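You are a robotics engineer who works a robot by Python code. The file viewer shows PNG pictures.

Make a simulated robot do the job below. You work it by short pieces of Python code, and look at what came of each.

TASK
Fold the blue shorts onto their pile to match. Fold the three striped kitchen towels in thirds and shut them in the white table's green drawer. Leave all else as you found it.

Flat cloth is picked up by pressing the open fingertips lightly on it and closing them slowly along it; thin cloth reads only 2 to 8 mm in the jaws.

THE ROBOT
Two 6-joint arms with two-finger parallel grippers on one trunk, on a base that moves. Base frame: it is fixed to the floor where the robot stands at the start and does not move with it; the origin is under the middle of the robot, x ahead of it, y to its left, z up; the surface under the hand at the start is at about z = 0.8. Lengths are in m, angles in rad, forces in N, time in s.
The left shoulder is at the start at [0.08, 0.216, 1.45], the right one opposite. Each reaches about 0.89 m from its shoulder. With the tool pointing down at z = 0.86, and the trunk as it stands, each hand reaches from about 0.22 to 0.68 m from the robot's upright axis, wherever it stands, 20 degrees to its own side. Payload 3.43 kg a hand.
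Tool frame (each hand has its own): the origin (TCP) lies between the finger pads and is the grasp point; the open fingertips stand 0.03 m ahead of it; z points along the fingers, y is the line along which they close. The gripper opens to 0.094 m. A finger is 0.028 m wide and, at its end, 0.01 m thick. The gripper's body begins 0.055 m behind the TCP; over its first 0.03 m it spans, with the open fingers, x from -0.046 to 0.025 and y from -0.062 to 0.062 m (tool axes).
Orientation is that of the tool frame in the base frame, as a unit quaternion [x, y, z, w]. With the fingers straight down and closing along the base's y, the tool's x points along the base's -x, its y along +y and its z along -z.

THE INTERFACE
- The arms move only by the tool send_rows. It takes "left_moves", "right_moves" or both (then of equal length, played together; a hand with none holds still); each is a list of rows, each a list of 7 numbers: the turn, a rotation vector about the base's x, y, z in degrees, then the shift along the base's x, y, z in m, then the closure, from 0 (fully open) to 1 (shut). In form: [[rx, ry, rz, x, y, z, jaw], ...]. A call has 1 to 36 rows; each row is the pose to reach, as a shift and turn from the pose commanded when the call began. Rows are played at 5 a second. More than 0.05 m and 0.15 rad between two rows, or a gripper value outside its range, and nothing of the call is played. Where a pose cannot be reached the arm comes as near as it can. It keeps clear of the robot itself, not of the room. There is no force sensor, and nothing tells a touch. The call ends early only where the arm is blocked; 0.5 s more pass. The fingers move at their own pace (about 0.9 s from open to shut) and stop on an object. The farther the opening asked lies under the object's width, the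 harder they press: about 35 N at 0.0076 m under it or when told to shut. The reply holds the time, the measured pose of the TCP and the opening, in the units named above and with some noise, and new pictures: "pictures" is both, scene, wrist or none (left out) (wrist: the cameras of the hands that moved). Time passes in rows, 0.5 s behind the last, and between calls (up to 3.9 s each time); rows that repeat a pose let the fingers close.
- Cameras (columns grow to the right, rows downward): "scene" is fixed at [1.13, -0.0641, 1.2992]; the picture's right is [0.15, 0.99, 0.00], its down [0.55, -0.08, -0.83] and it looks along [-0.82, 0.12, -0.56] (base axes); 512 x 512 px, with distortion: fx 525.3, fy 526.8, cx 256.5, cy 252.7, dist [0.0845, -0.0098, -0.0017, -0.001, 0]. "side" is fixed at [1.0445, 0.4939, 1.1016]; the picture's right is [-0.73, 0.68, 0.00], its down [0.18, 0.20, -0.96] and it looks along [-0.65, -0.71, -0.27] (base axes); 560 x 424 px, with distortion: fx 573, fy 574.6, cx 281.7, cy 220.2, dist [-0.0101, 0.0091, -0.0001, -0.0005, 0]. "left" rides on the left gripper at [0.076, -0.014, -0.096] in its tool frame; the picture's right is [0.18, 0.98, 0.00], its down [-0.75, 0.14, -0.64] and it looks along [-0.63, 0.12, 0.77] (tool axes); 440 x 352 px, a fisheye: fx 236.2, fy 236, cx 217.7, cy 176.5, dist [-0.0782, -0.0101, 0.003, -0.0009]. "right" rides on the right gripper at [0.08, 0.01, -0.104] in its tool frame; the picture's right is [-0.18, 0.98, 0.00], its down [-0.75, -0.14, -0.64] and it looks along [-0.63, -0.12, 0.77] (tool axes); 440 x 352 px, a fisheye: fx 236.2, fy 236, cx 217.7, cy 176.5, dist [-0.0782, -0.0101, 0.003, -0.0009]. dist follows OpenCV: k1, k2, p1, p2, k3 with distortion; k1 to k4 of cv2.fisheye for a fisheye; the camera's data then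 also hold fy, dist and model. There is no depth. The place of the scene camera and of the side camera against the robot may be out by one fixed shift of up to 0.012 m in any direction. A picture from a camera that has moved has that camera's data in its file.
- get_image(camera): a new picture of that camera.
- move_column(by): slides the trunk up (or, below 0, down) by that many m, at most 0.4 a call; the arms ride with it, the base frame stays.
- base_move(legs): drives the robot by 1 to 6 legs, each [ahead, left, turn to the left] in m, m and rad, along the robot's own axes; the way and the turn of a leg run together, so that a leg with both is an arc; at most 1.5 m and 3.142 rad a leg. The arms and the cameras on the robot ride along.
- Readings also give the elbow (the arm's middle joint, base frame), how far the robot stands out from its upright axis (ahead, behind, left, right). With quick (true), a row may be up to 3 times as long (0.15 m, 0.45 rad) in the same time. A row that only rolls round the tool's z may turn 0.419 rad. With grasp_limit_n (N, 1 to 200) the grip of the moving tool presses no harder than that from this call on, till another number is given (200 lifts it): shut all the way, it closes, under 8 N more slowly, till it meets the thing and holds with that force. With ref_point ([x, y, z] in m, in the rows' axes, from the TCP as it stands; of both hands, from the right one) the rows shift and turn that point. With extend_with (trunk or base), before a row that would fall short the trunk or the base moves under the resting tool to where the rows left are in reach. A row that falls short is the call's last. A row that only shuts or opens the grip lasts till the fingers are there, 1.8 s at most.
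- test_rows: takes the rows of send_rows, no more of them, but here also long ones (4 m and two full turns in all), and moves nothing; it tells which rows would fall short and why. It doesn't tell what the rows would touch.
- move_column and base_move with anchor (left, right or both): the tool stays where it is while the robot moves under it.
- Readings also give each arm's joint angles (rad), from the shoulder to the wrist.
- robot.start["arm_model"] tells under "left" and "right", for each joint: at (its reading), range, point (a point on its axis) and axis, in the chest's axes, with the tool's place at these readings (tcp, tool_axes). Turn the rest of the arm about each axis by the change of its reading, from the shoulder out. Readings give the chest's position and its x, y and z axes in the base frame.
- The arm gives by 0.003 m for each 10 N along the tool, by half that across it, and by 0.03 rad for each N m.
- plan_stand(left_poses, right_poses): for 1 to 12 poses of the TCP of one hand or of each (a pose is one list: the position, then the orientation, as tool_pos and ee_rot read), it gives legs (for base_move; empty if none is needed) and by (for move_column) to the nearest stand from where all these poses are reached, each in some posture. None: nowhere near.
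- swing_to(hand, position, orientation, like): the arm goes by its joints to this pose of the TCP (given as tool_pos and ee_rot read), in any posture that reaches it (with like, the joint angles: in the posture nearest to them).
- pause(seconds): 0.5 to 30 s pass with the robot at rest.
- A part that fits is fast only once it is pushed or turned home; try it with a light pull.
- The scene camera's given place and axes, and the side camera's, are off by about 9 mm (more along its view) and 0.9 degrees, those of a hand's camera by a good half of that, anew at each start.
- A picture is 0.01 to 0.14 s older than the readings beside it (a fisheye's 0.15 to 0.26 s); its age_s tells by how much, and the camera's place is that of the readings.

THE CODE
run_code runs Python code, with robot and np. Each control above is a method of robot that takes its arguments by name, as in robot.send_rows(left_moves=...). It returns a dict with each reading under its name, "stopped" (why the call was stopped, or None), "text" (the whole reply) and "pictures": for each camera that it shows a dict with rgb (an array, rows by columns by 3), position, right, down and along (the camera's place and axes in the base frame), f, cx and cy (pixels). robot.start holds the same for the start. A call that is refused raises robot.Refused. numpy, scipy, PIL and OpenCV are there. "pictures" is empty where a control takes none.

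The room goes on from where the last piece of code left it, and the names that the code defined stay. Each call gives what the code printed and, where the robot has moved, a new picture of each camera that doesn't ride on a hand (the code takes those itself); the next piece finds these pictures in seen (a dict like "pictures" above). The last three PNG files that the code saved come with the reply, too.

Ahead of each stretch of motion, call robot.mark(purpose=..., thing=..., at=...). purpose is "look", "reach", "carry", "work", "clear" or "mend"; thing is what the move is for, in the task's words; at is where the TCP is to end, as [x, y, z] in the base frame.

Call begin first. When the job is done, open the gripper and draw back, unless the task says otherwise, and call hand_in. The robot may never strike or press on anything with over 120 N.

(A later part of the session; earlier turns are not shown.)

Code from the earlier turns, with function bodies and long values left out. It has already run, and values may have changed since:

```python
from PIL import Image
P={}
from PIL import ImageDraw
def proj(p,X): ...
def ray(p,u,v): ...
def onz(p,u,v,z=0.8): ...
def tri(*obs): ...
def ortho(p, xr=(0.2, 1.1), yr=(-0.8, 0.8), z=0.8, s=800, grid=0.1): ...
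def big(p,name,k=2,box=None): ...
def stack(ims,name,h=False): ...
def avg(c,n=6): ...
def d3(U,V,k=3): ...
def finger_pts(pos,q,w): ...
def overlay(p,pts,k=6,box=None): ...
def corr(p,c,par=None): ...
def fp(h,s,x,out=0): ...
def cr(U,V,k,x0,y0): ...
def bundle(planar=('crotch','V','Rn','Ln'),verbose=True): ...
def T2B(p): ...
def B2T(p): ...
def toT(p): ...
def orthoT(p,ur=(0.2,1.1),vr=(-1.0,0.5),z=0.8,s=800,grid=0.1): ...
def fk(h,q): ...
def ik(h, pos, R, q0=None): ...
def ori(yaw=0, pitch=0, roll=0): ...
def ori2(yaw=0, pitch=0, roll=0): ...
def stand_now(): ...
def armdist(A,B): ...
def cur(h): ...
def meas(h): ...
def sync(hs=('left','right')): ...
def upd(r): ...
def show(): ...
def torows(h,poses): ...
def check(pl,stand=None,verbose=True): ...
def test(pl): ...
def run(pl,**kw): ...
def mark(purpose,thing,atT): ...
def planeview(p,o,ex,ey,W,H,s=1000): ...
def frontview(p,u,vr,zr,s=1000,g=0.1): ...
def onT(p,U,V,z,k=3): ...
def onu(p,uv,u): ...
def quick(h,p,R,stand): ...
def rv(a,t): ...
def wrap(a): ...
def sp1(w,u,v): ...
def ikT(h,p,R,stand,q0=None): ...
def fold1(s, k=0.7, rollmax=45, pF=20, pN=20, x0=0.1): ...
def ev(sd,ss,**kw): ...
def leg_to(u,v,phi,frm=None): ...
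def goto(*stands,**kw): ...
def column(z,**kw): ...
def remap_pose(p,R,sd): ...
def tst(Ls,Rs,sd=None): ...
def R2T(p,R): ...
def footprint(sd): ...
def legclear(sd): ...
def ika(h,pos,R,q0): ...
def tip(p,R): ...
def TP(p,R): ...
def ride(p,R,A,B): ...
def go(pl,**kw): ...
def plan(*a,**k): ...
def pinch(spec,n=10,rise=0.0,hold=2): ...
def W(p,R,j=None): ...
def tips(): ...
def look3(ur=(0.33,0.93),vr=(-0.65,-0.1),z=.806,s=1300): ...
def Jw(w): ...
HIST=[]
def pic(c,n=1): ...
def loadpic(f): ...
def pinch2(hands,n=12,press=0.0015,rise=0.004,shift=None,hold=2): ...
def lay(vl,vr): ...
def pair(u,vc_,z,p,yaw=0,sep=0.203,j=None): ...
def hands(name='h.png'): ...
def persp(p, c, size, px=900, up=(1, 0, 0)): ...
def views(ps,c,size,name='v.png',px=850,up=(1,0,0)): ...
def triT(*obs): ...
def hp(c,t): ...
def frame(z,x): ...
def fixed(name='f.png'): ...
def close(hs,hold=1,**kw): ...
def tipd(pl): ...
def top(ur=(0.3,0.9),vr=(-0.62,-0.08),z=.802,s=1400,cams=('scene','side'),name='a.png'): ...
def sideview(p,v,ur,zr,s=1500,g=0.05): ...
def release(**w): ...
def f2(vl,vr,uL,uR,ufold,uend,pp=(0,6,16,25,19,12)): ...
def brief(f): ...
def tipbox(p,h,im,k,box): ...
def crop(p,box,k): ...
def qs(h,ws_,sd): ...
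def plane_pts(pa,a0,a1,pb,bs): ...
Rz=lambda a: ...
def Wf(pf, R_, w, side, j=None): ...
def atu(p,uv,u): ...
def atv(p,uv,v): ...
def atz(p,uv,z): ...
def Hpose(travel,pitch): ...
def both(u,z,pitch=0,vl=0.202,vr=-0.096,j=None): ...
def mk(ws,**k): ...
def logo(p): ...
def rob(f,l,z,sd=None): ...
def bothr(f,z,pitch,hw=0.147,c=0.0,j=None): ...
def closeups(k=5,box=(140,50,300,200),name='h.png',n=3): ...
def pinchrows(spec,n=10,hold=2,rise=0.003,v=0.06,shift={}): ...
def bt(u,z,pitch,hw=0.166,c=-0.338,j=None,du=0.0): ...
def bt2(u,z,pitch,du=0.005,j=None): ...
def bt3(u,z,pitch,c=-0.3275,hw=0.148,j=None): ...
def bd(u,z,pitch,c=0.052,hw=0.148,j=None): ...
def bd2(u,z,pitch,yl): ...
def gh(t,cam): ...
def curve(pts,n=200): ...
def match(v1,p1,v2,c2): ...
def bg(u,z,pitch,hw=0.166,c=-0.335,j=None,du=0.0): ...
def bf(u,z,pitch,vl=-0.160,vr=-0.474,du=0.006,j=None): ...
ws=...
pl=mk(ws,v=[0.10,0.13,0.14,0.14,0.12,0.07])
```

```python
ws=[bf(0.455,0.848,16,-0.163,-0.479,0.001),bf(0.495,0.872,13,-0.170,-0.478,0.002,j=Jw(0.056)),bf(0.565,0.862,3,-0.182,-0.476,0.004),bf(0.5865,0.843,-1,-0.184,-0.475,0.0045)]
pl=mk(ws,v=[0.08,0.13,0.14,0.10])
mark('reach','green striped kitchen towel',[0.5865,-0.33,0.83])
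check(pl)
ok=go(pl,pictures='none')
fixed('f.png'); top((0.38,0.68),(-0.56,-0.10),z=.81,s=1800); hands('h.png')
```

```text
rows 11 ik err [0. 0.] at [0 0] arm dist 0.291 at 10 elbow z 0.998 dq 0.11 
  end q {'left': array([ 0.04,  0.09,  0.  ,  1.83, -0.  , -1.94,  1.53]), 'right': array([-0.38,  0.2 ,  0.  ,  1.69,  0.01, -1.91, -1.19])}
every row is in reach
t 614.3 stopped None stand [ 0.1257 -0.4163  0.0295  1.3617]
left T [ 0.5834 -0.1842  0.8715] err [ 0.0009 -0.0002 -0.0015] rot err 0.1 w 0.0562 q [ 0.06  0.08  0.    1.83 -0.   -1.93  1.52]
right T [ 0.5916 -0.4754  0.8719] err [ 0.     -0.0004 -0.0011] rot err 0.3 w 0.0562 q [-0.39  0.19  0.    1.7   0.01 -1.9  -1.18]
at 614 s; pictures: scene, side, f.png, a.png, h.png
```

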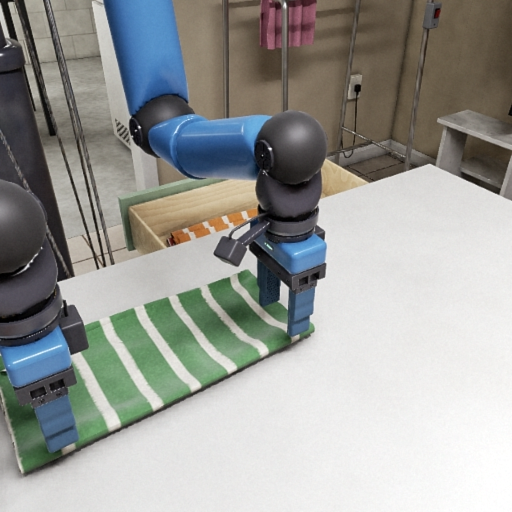

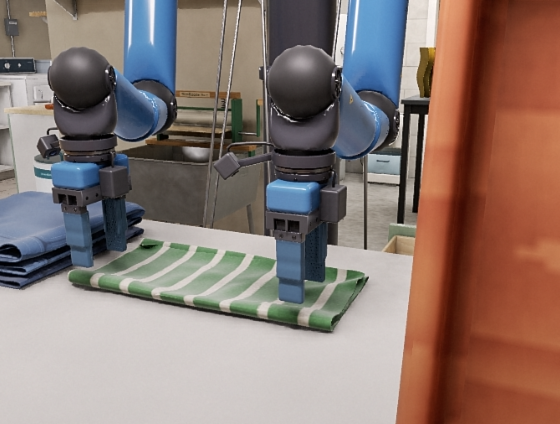

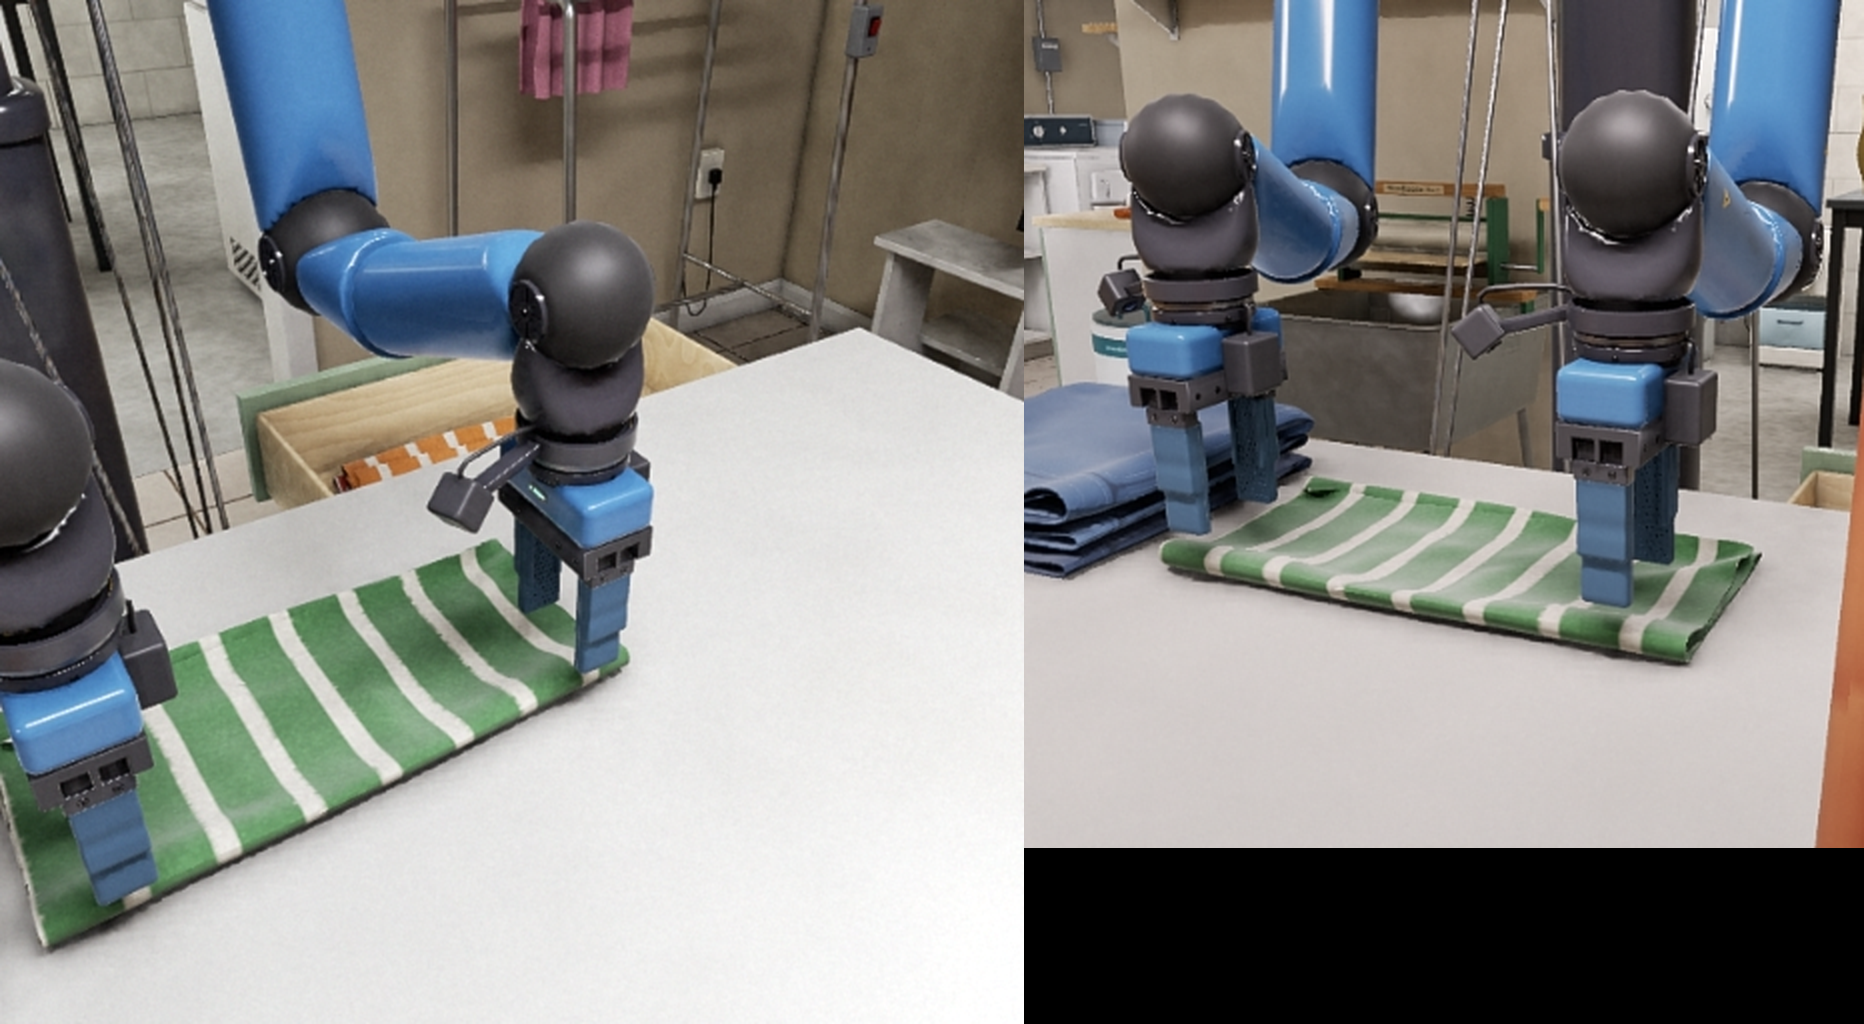

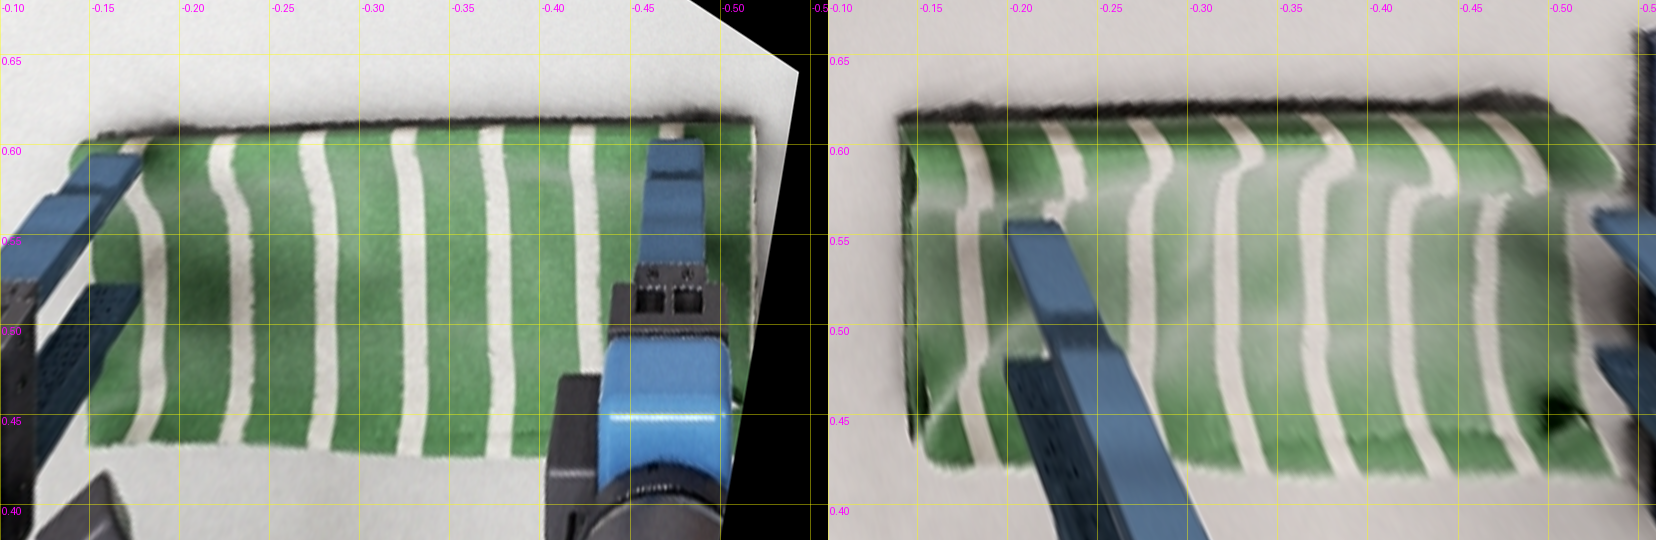

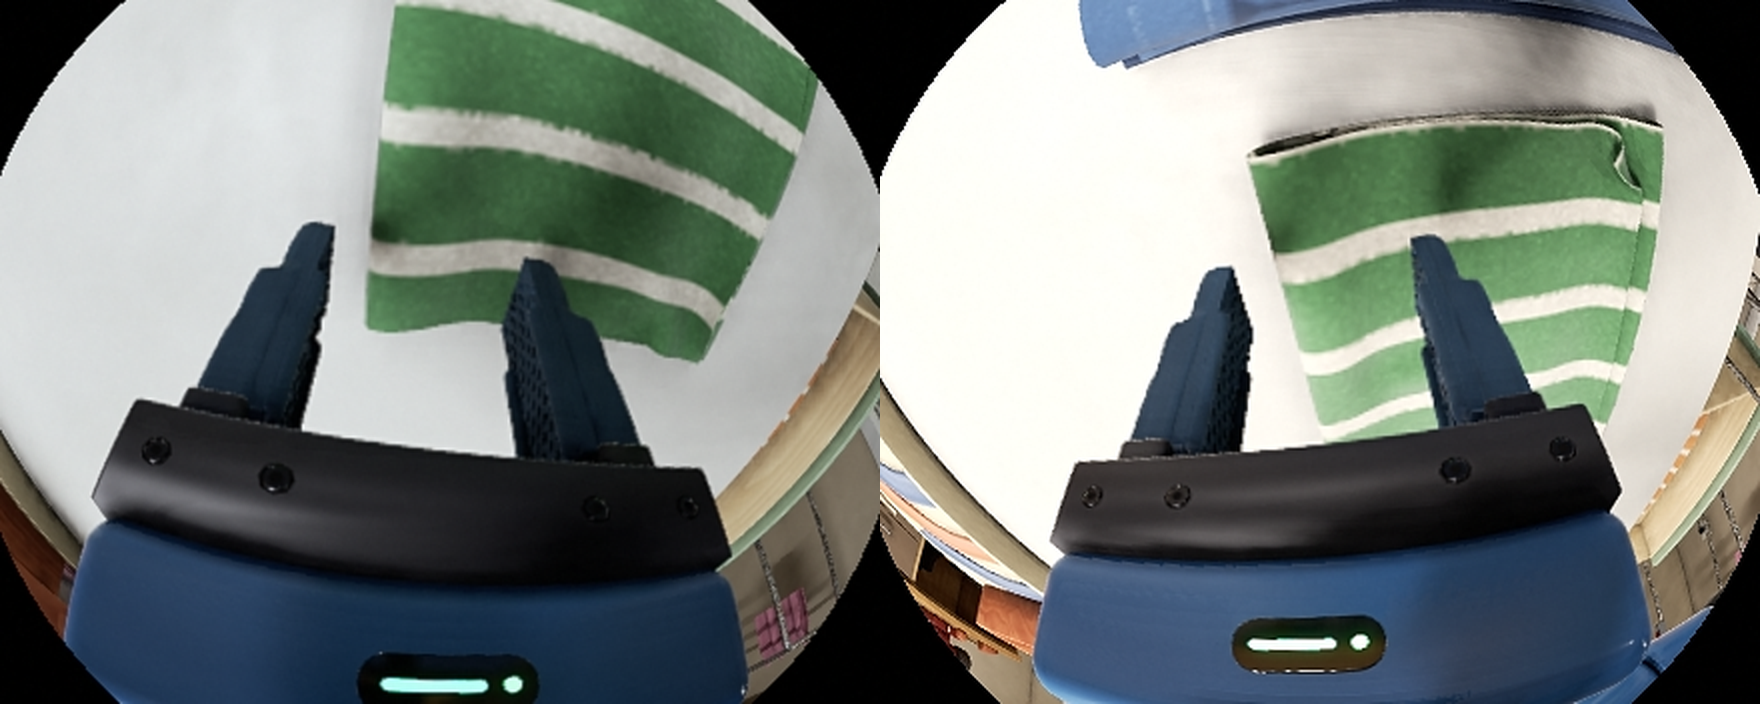

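```python
Rp_=ori(90,-2)
tL=np.array([0.583,-0.184,0.8008]); tR=np.array([0.591,-0.475,0.8008])
ims=[]
for h,t_,vr in(('left',tL,(-0.25,-0.11)),('right',tR,(-0.55,-0.41))):
    P[h]=pic(h,3); im=orthoT(P[h],(0.52,0.65),vr,.812,5000,.01); d=ImageDraw.Draw(im)
    for s_ in(-1,1):
        u0,u1=t_[0]+s_*.028,t_[0]+s_*.038
        d.rectangle([(vr[1]-t_[1]-.014)*5000,(0.65-max(u0,u1))*5000,(vr[1]-t_[1]+.014)*5000,(0.65-min(u0,u1))*5000],outline=(255,0,0))
    ims.append(im)
stack(ims,'b.png',True)
views([pic('side',3),P['right']],(0.58,-0.15,0.81),0.12,'v.png',700,(0,0,1)) if False else None
a=Image.fromarray(pic('side',3)['rgb']).crop((300,260,380,345)).resize((800,850),Image.BICUBIC)
b=Image.fromarray(P['right']['rgb']).crop((175,45,305,110)).resize((1040,520),Image.BICUBIC)
stack([a,b],'c.png',True)
```

```text
at 614 s; pictures: b.png, c.png
```

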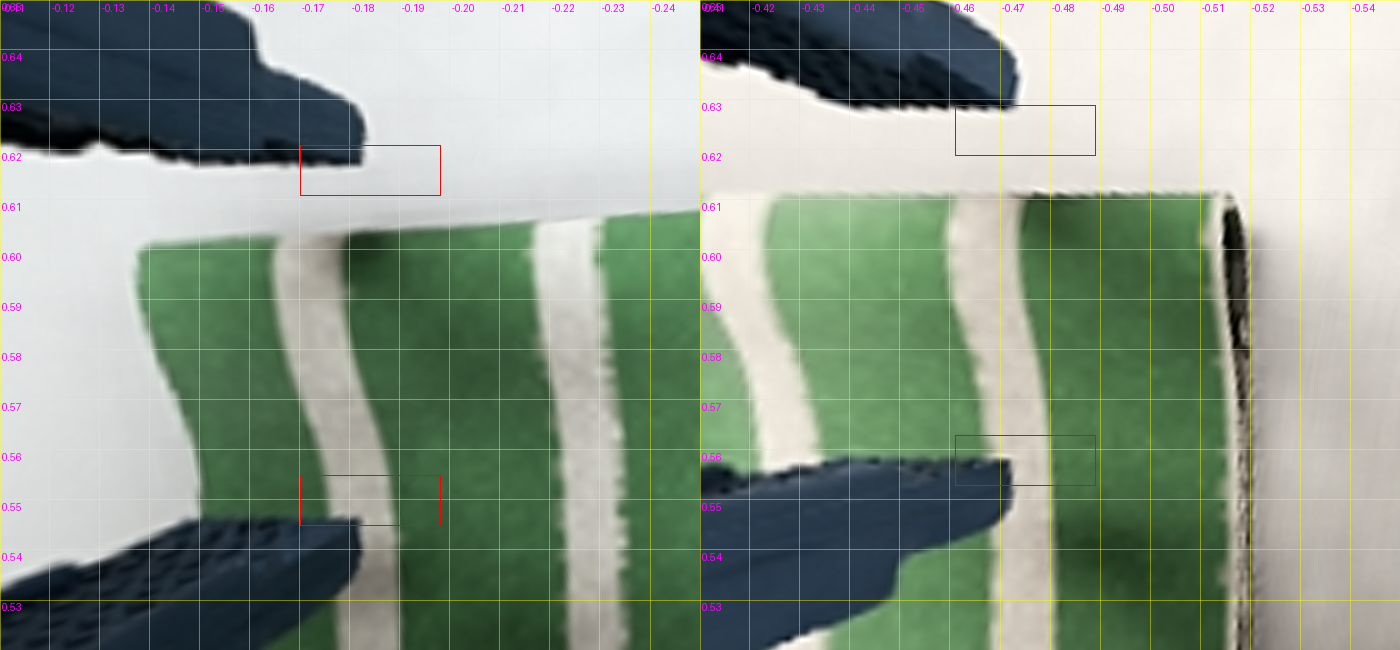

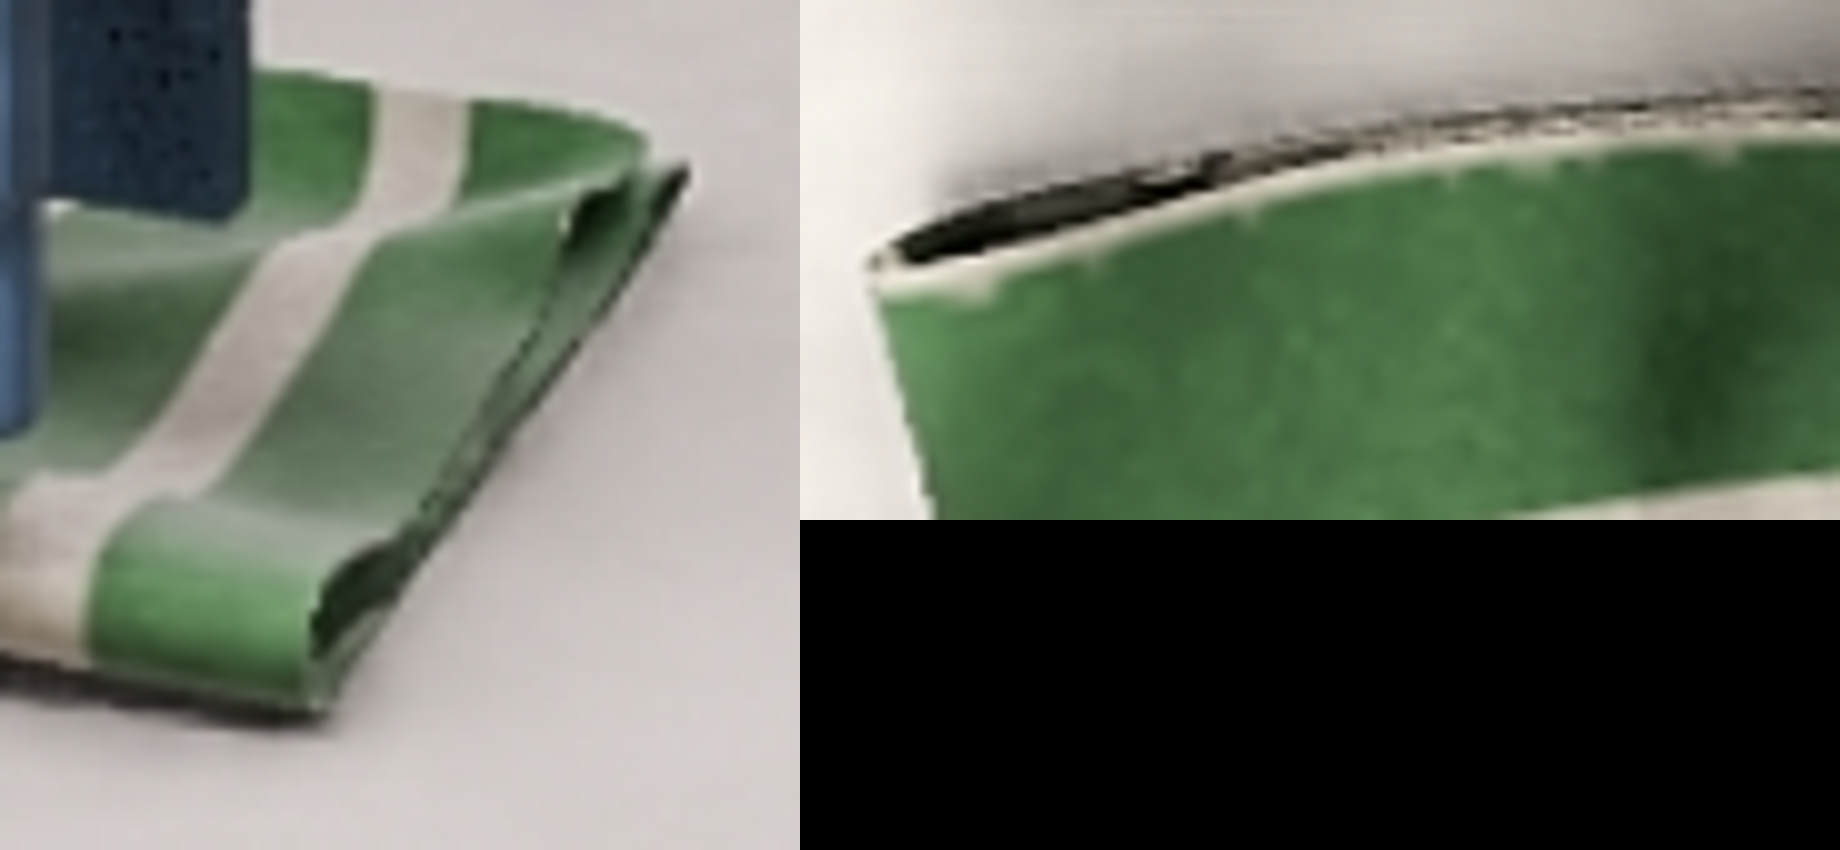

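```python
tL=np.array([0.582,-0.184,0.8010]); tR=np.array([0.589,-0.475,0.8010])
pl=pinchrows({'left':(tL,Rp_),'right':(tR,Rp_)},n=10)
go(pl,pictures='none')
closeups(5,(140,50,300,200),'h.png',3); fixed('f.png')
```

```text
every row is in reach
t 622.7 stopped None stand [ 0.1257 -0.4163  0.0295  1.3617]
left T [ 0.5835 -0.1844  0.8329] err [ 0.0005 -0.0004 -0.0011] rot err 0.3 w 0.0076 q [ 0.05  0.08  0.    1.72 -0.   -1.83  1.52]
right T [ 0.5904 -0.4749  0.8334] err [ 0.0003  0.0001 -0.0006] rot err 0.2 w 0.0072 q [-0.39  0.19  0.    1.58  0.02 -1.8  -1.18]
at 623 s; pictures: scene, side, h.png, f.png
```

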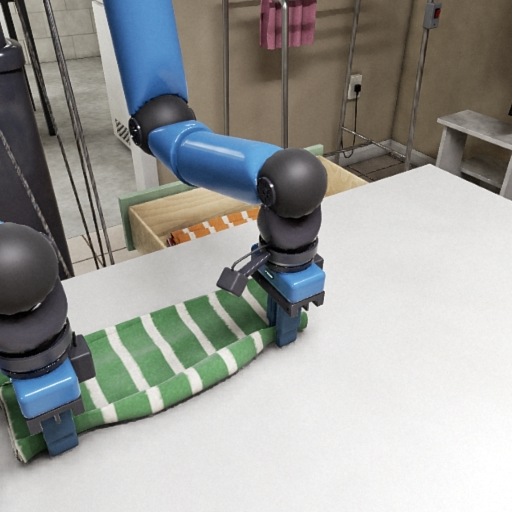

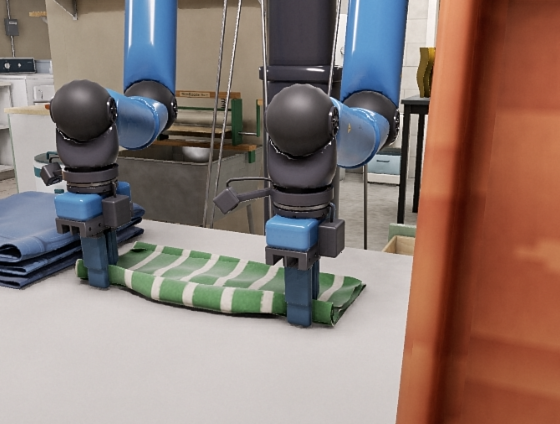

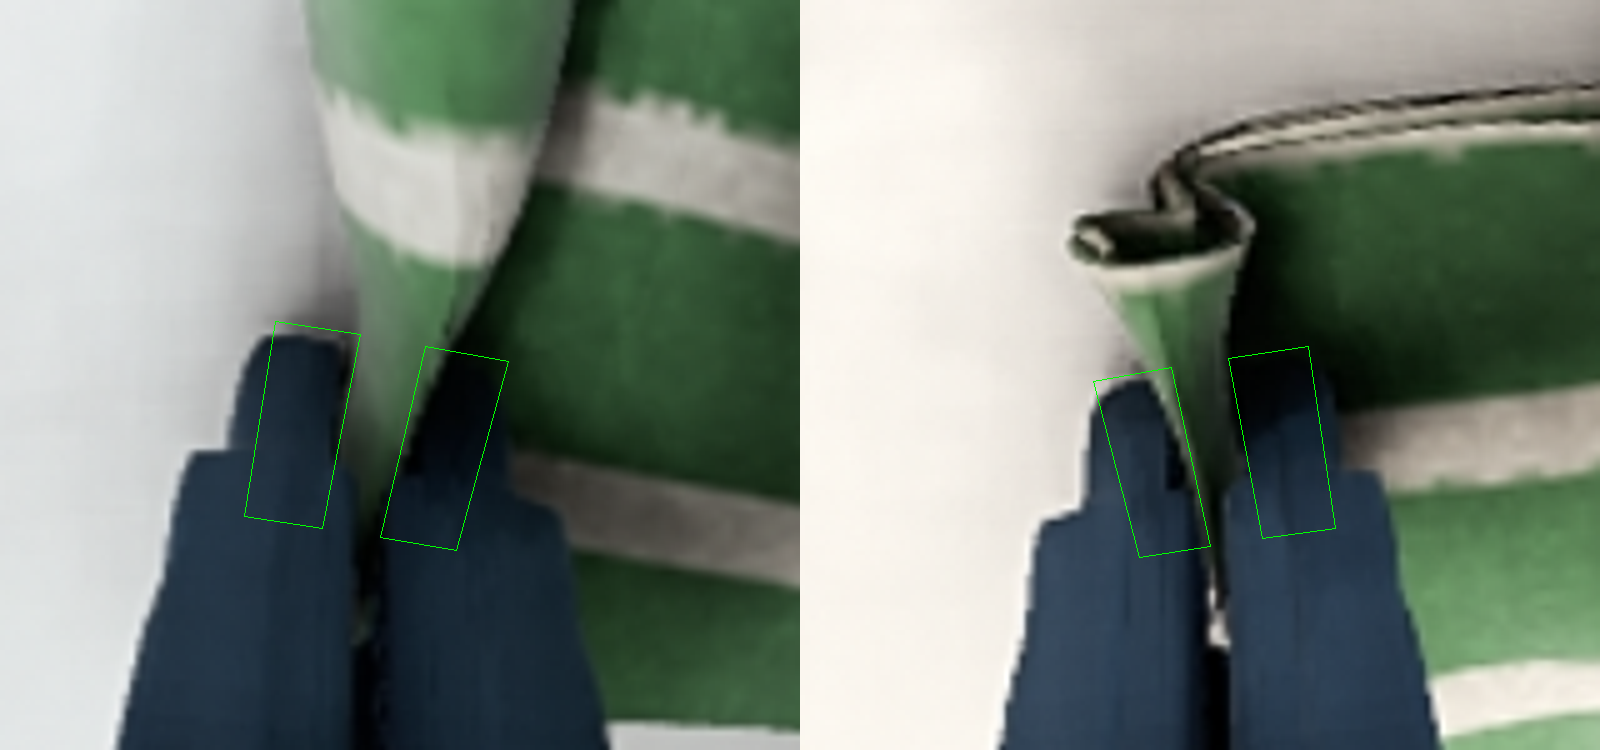

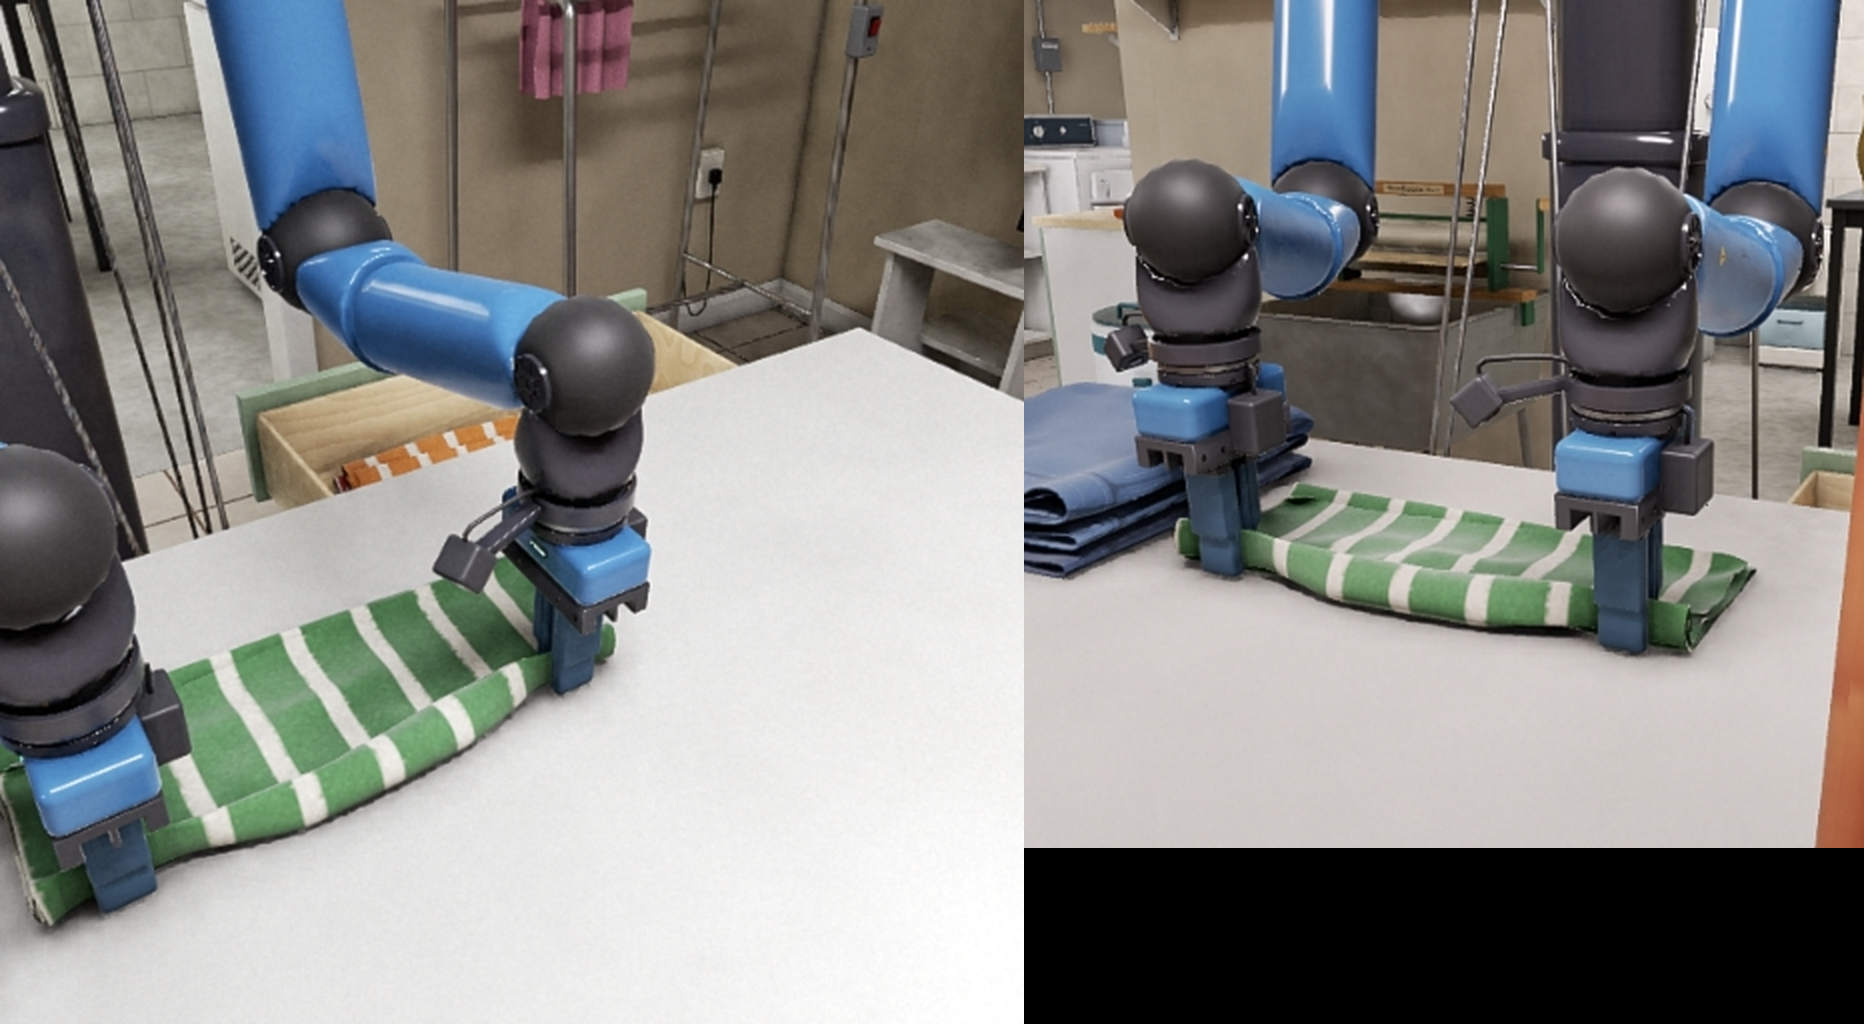

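```python
mark('carry','green striped kitchen towel',[0.22,0.052,0.72])
column(1.46)
def bg3(u,z,pitch,c=-0.3295,hw=0.1455,j=None,du=0.0): return W([u-du,c+hw,z],ori(90,pitch),j), W([u+du,c-hw,z],ori(90,pitch),j)
pl=mk([bg3(0.57,0.955,8,du=0.002),bg3(0.55,1.01,16)],v=0.12)
ok=go(pl,pictures='none')
fixed('f.png'); hands('h.png')
```

```text
t 624.5 stopped None stand [ 0.1257 -0.4163  0.0295  1.4583]
left T [ 0.5832 -0.1842  0.9298] err [0. 0. 0.] rot err 0.0 w 0.0072 q [ 0.05  0.08  0.    1.72 -0.   -1.84  1.52]
right T [ 0.5905 -0.4754  0.9304] err [0. 0. 0.] rot err 0.0 w 0.0072 q [-0.39  0.18  0.    1.58  0.02 -1.8  -1.18]
every row is in reach
t 626.6 stopped None stand [ 0.1257 -0.4163  0.0295  1.4583]
left T [ 0.542  -0.1842  1.0395] err [ 0.0003 -0.0002  0.0007] rot err 0.0 w 0.0072 q [ 0.07 -0.13  0.    2.27  0.02 -1.87  1.51]
right T [ 0.5414 -0.4749  1.0395] err [-0.0004  0.0001  0.0007] rot err 0.2 w 0.0072 q [-0.52 -0.01  0.    2.15 -0.14 -1.9  -1.11]
at 627 s; pictures: scene, side, f.png, h.png
```

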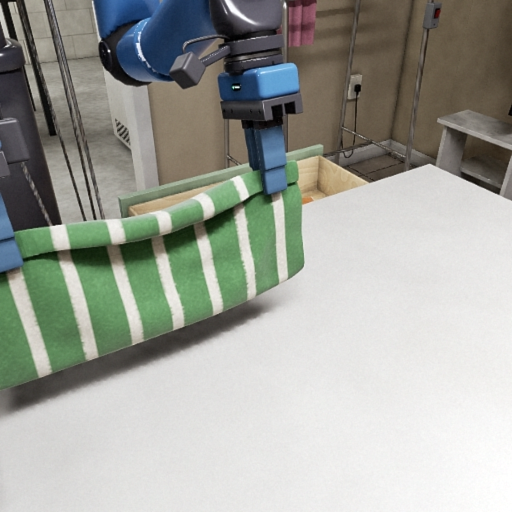

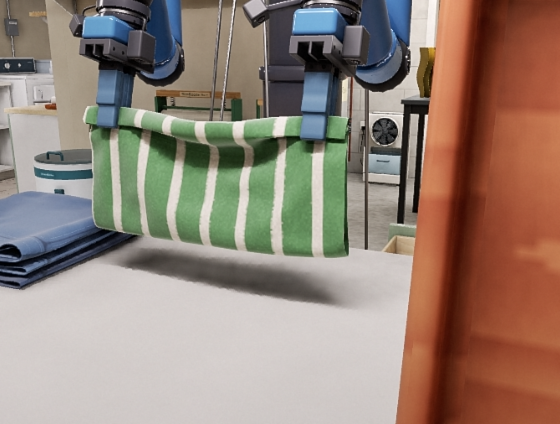

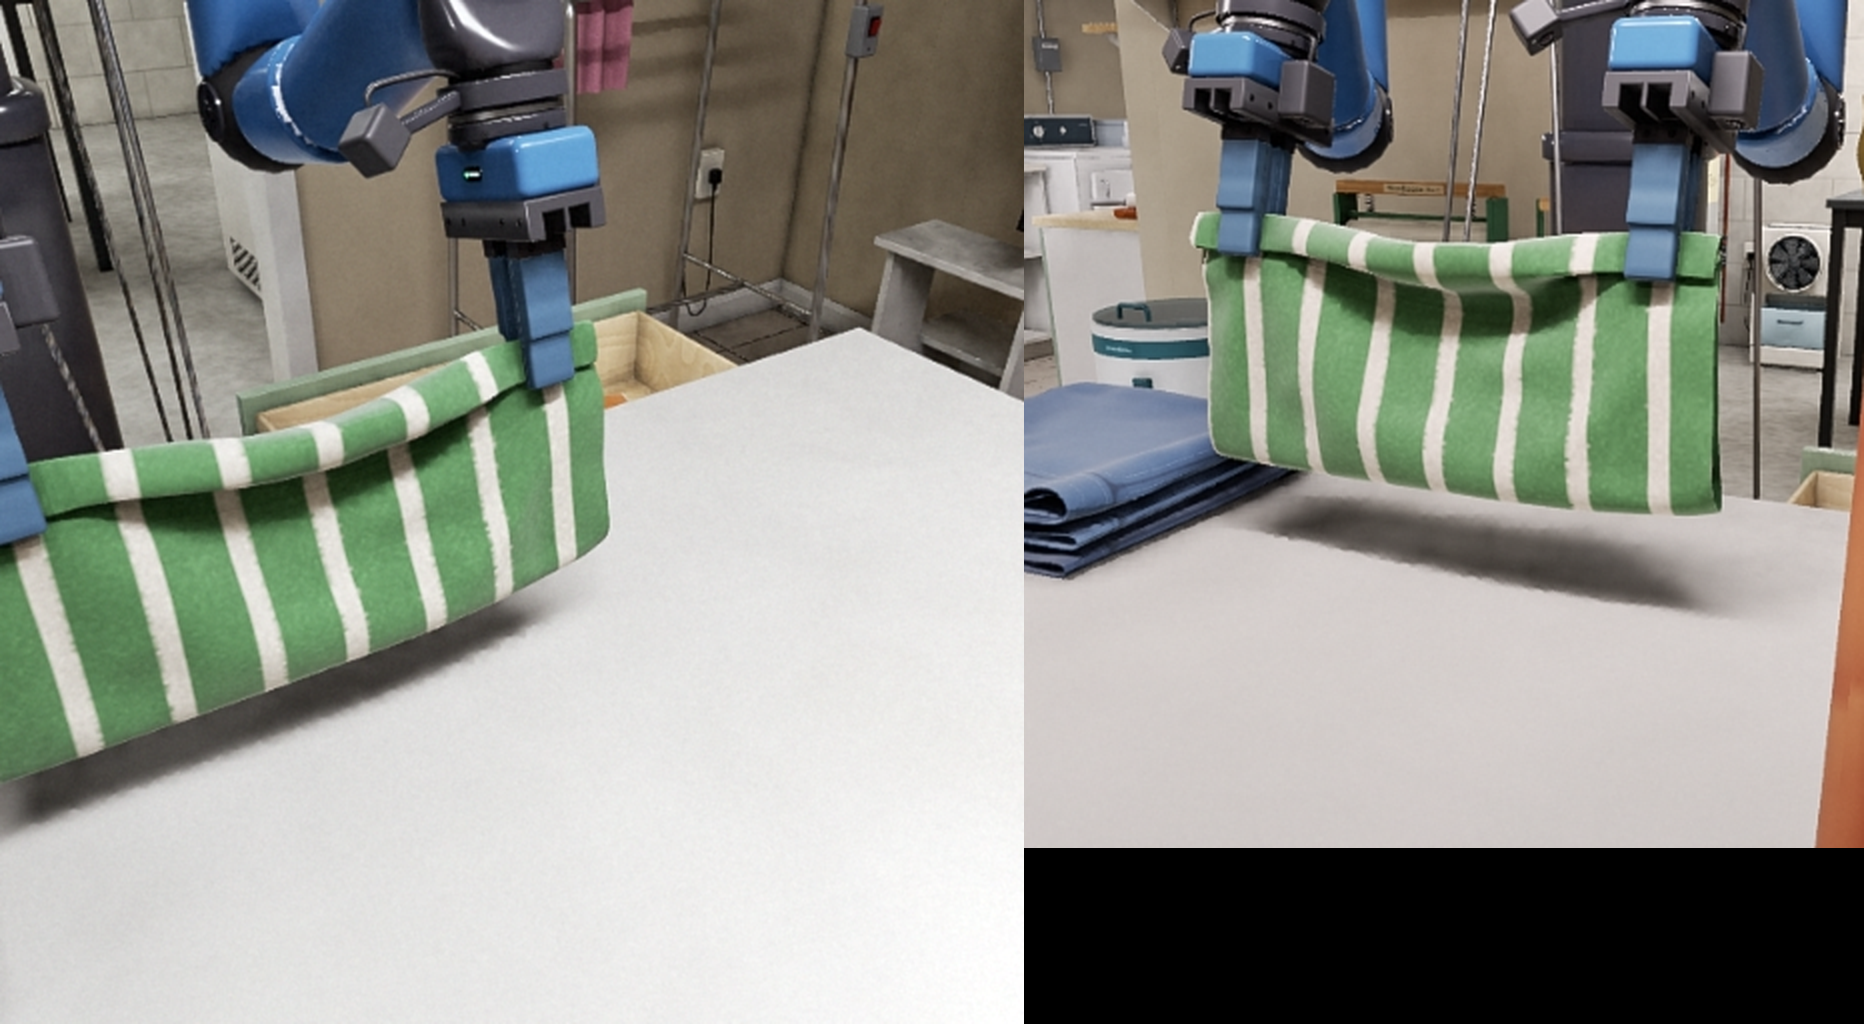

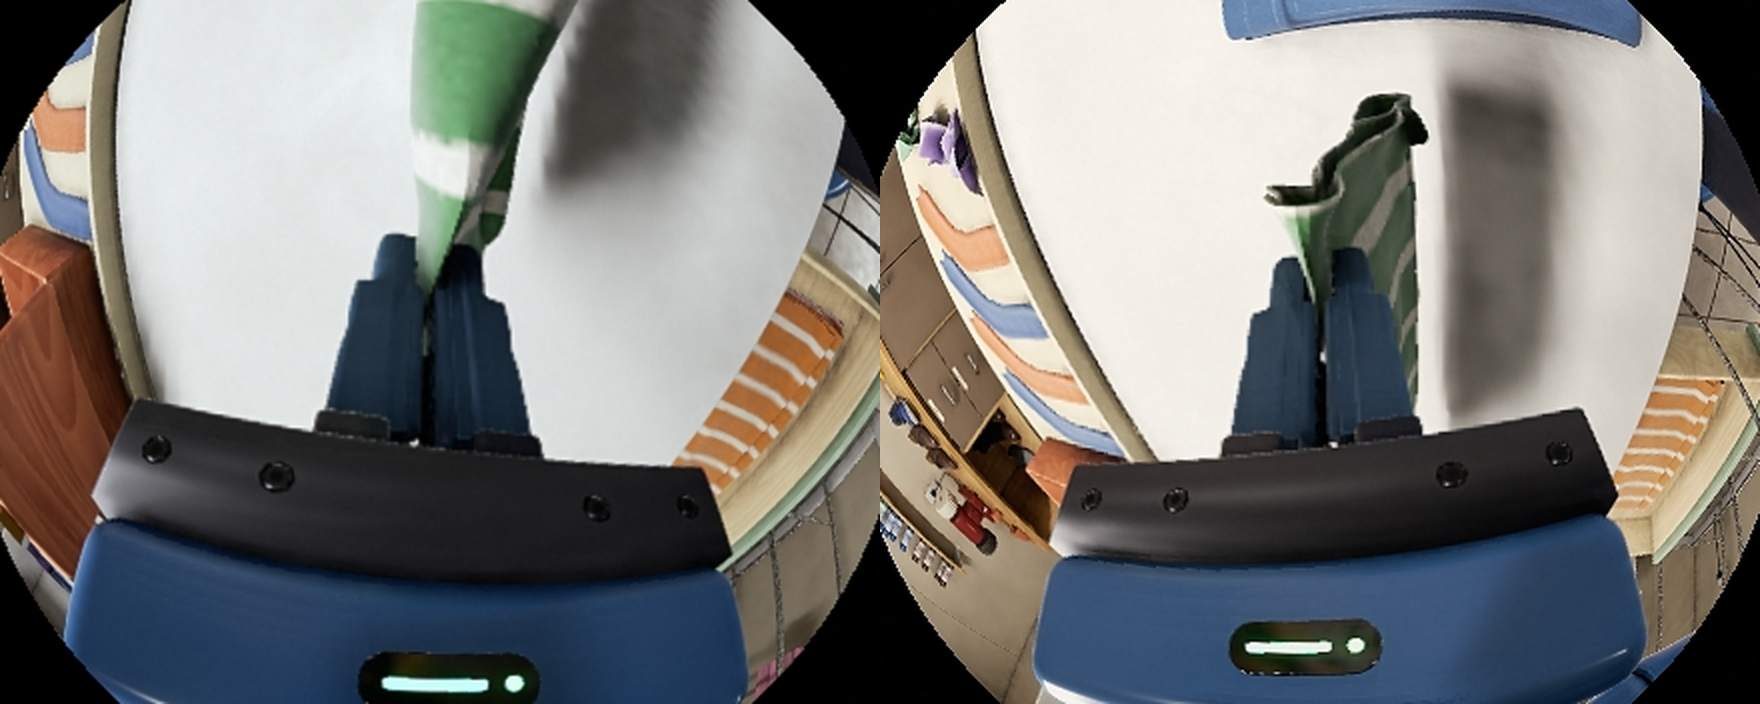

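```python
def bgd(u,z,pitch,c=0.052,hw=0.1455,j=None): return bg3(u,z,pitch,c,hw,j)
path=[bgd(0.22,0.975,13),bgd(0.135,0.92,6),bgd(0.095,0.885,2),bgd(0.066,0.845,0),bgd(0.074,0.824,0),bgd(0.130,0.778,0),bgd(0.188,0.725,1),bgd(0.22,0.689,2),bgd(0.218,0.82,4),bgd(0.24,0.89,8)]
sd=np.array([-0.164,0.015,0,1.458])
print(tst([(*p[0][:2],1) for p in path],[(*p[1][:2],1) for p in path],sd),legclear(sd))
print(triT((pic('scene'),304,264),(pic('side'),348,256)))
ts=sorted(set((round(p['t'],1),p['cam']) for p in HIST if 474<p['t']<520)); print(ts)
```

```text
every row is in reach 0.25531582346743115
(array([ 0.5592, -0.1365,  0.8857]), [0.0049, 0.0049])
[(479.6, 'left'), (479.6, 'right'), (482.3, 'left'), (482.3, 'right'), (482.3, 'scene'), (486.3, 'left'), (486.3, 'right'), (489.8, 'left'), (489.8, 'right'), (502.0, 'left'), (504.8, 'left'), (506.5, 'left'), (512.3, 'left'), (515.6, 'left')]
at 627 s; pictures: scene, side
```

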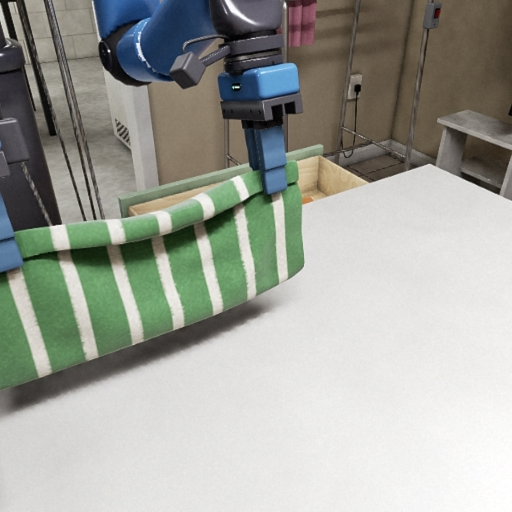

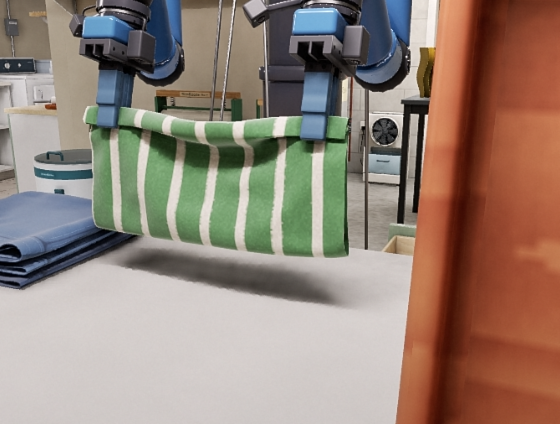

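```python
r=goto((-0.166,-0.375,0),(-0.164,0.015,0))
if not r['stopped']:
    pl=mk([bgd(0.21,0.97,13),bgd(0.135,0.92,6),bgd(0.095,0.885,2),bgd(0.070,0.850,0)],v=[0.13,0.13,0.11,0.08])
    ok=go(pl,pictures='none')
    hands('h.png'); big(pic('scene'),'s.png',4,(100,80,400,280))
```

```text
[[-0.29168979332019535, 0.04140277261316382, -0.0005145876354208379], [0.0020000000000000018, 0.39, 0.0]] None
t 632.4 stopped None stand [-0.1657  0.0161 -0.3143  1.4583]
left T [0.2516 0.2494 1.0391] err [0. 0. 0.] rot err 0.0 w 0.0072 q [ 0.08 -0.13  0.    2.28  0.02 -1.86  1.51]
right T [ 0.2515 -0.0412  1.0394] err [0. 0. 0.] rot err 0.0 w 0.0072 q [-0.53 -0.01  0.    2.15 -0.15 -1.9  -1.11]
every row is in reach
t 635.8 stopped None stand [-0.1657  0.016  -0.3143  1.4583]
left T [0.0699 0.1965 0.8807] err [-0.0001 -0.001   0.0007] rot err 0.4 w 0.0072 q [-0.21 -0.56  0.    2.1  -0.   -1.53  1.79]
right T [ 0.0696 -0.0947  0.8798] err [-0.0004 -0.0012 -0.0002] rot err 0.2 w 0.0068 q [-0.61 -0.47  0.    2.05  0.   -1.58 -0.96]
at 636 s; pictures: scene, side, h.png, s.png
```

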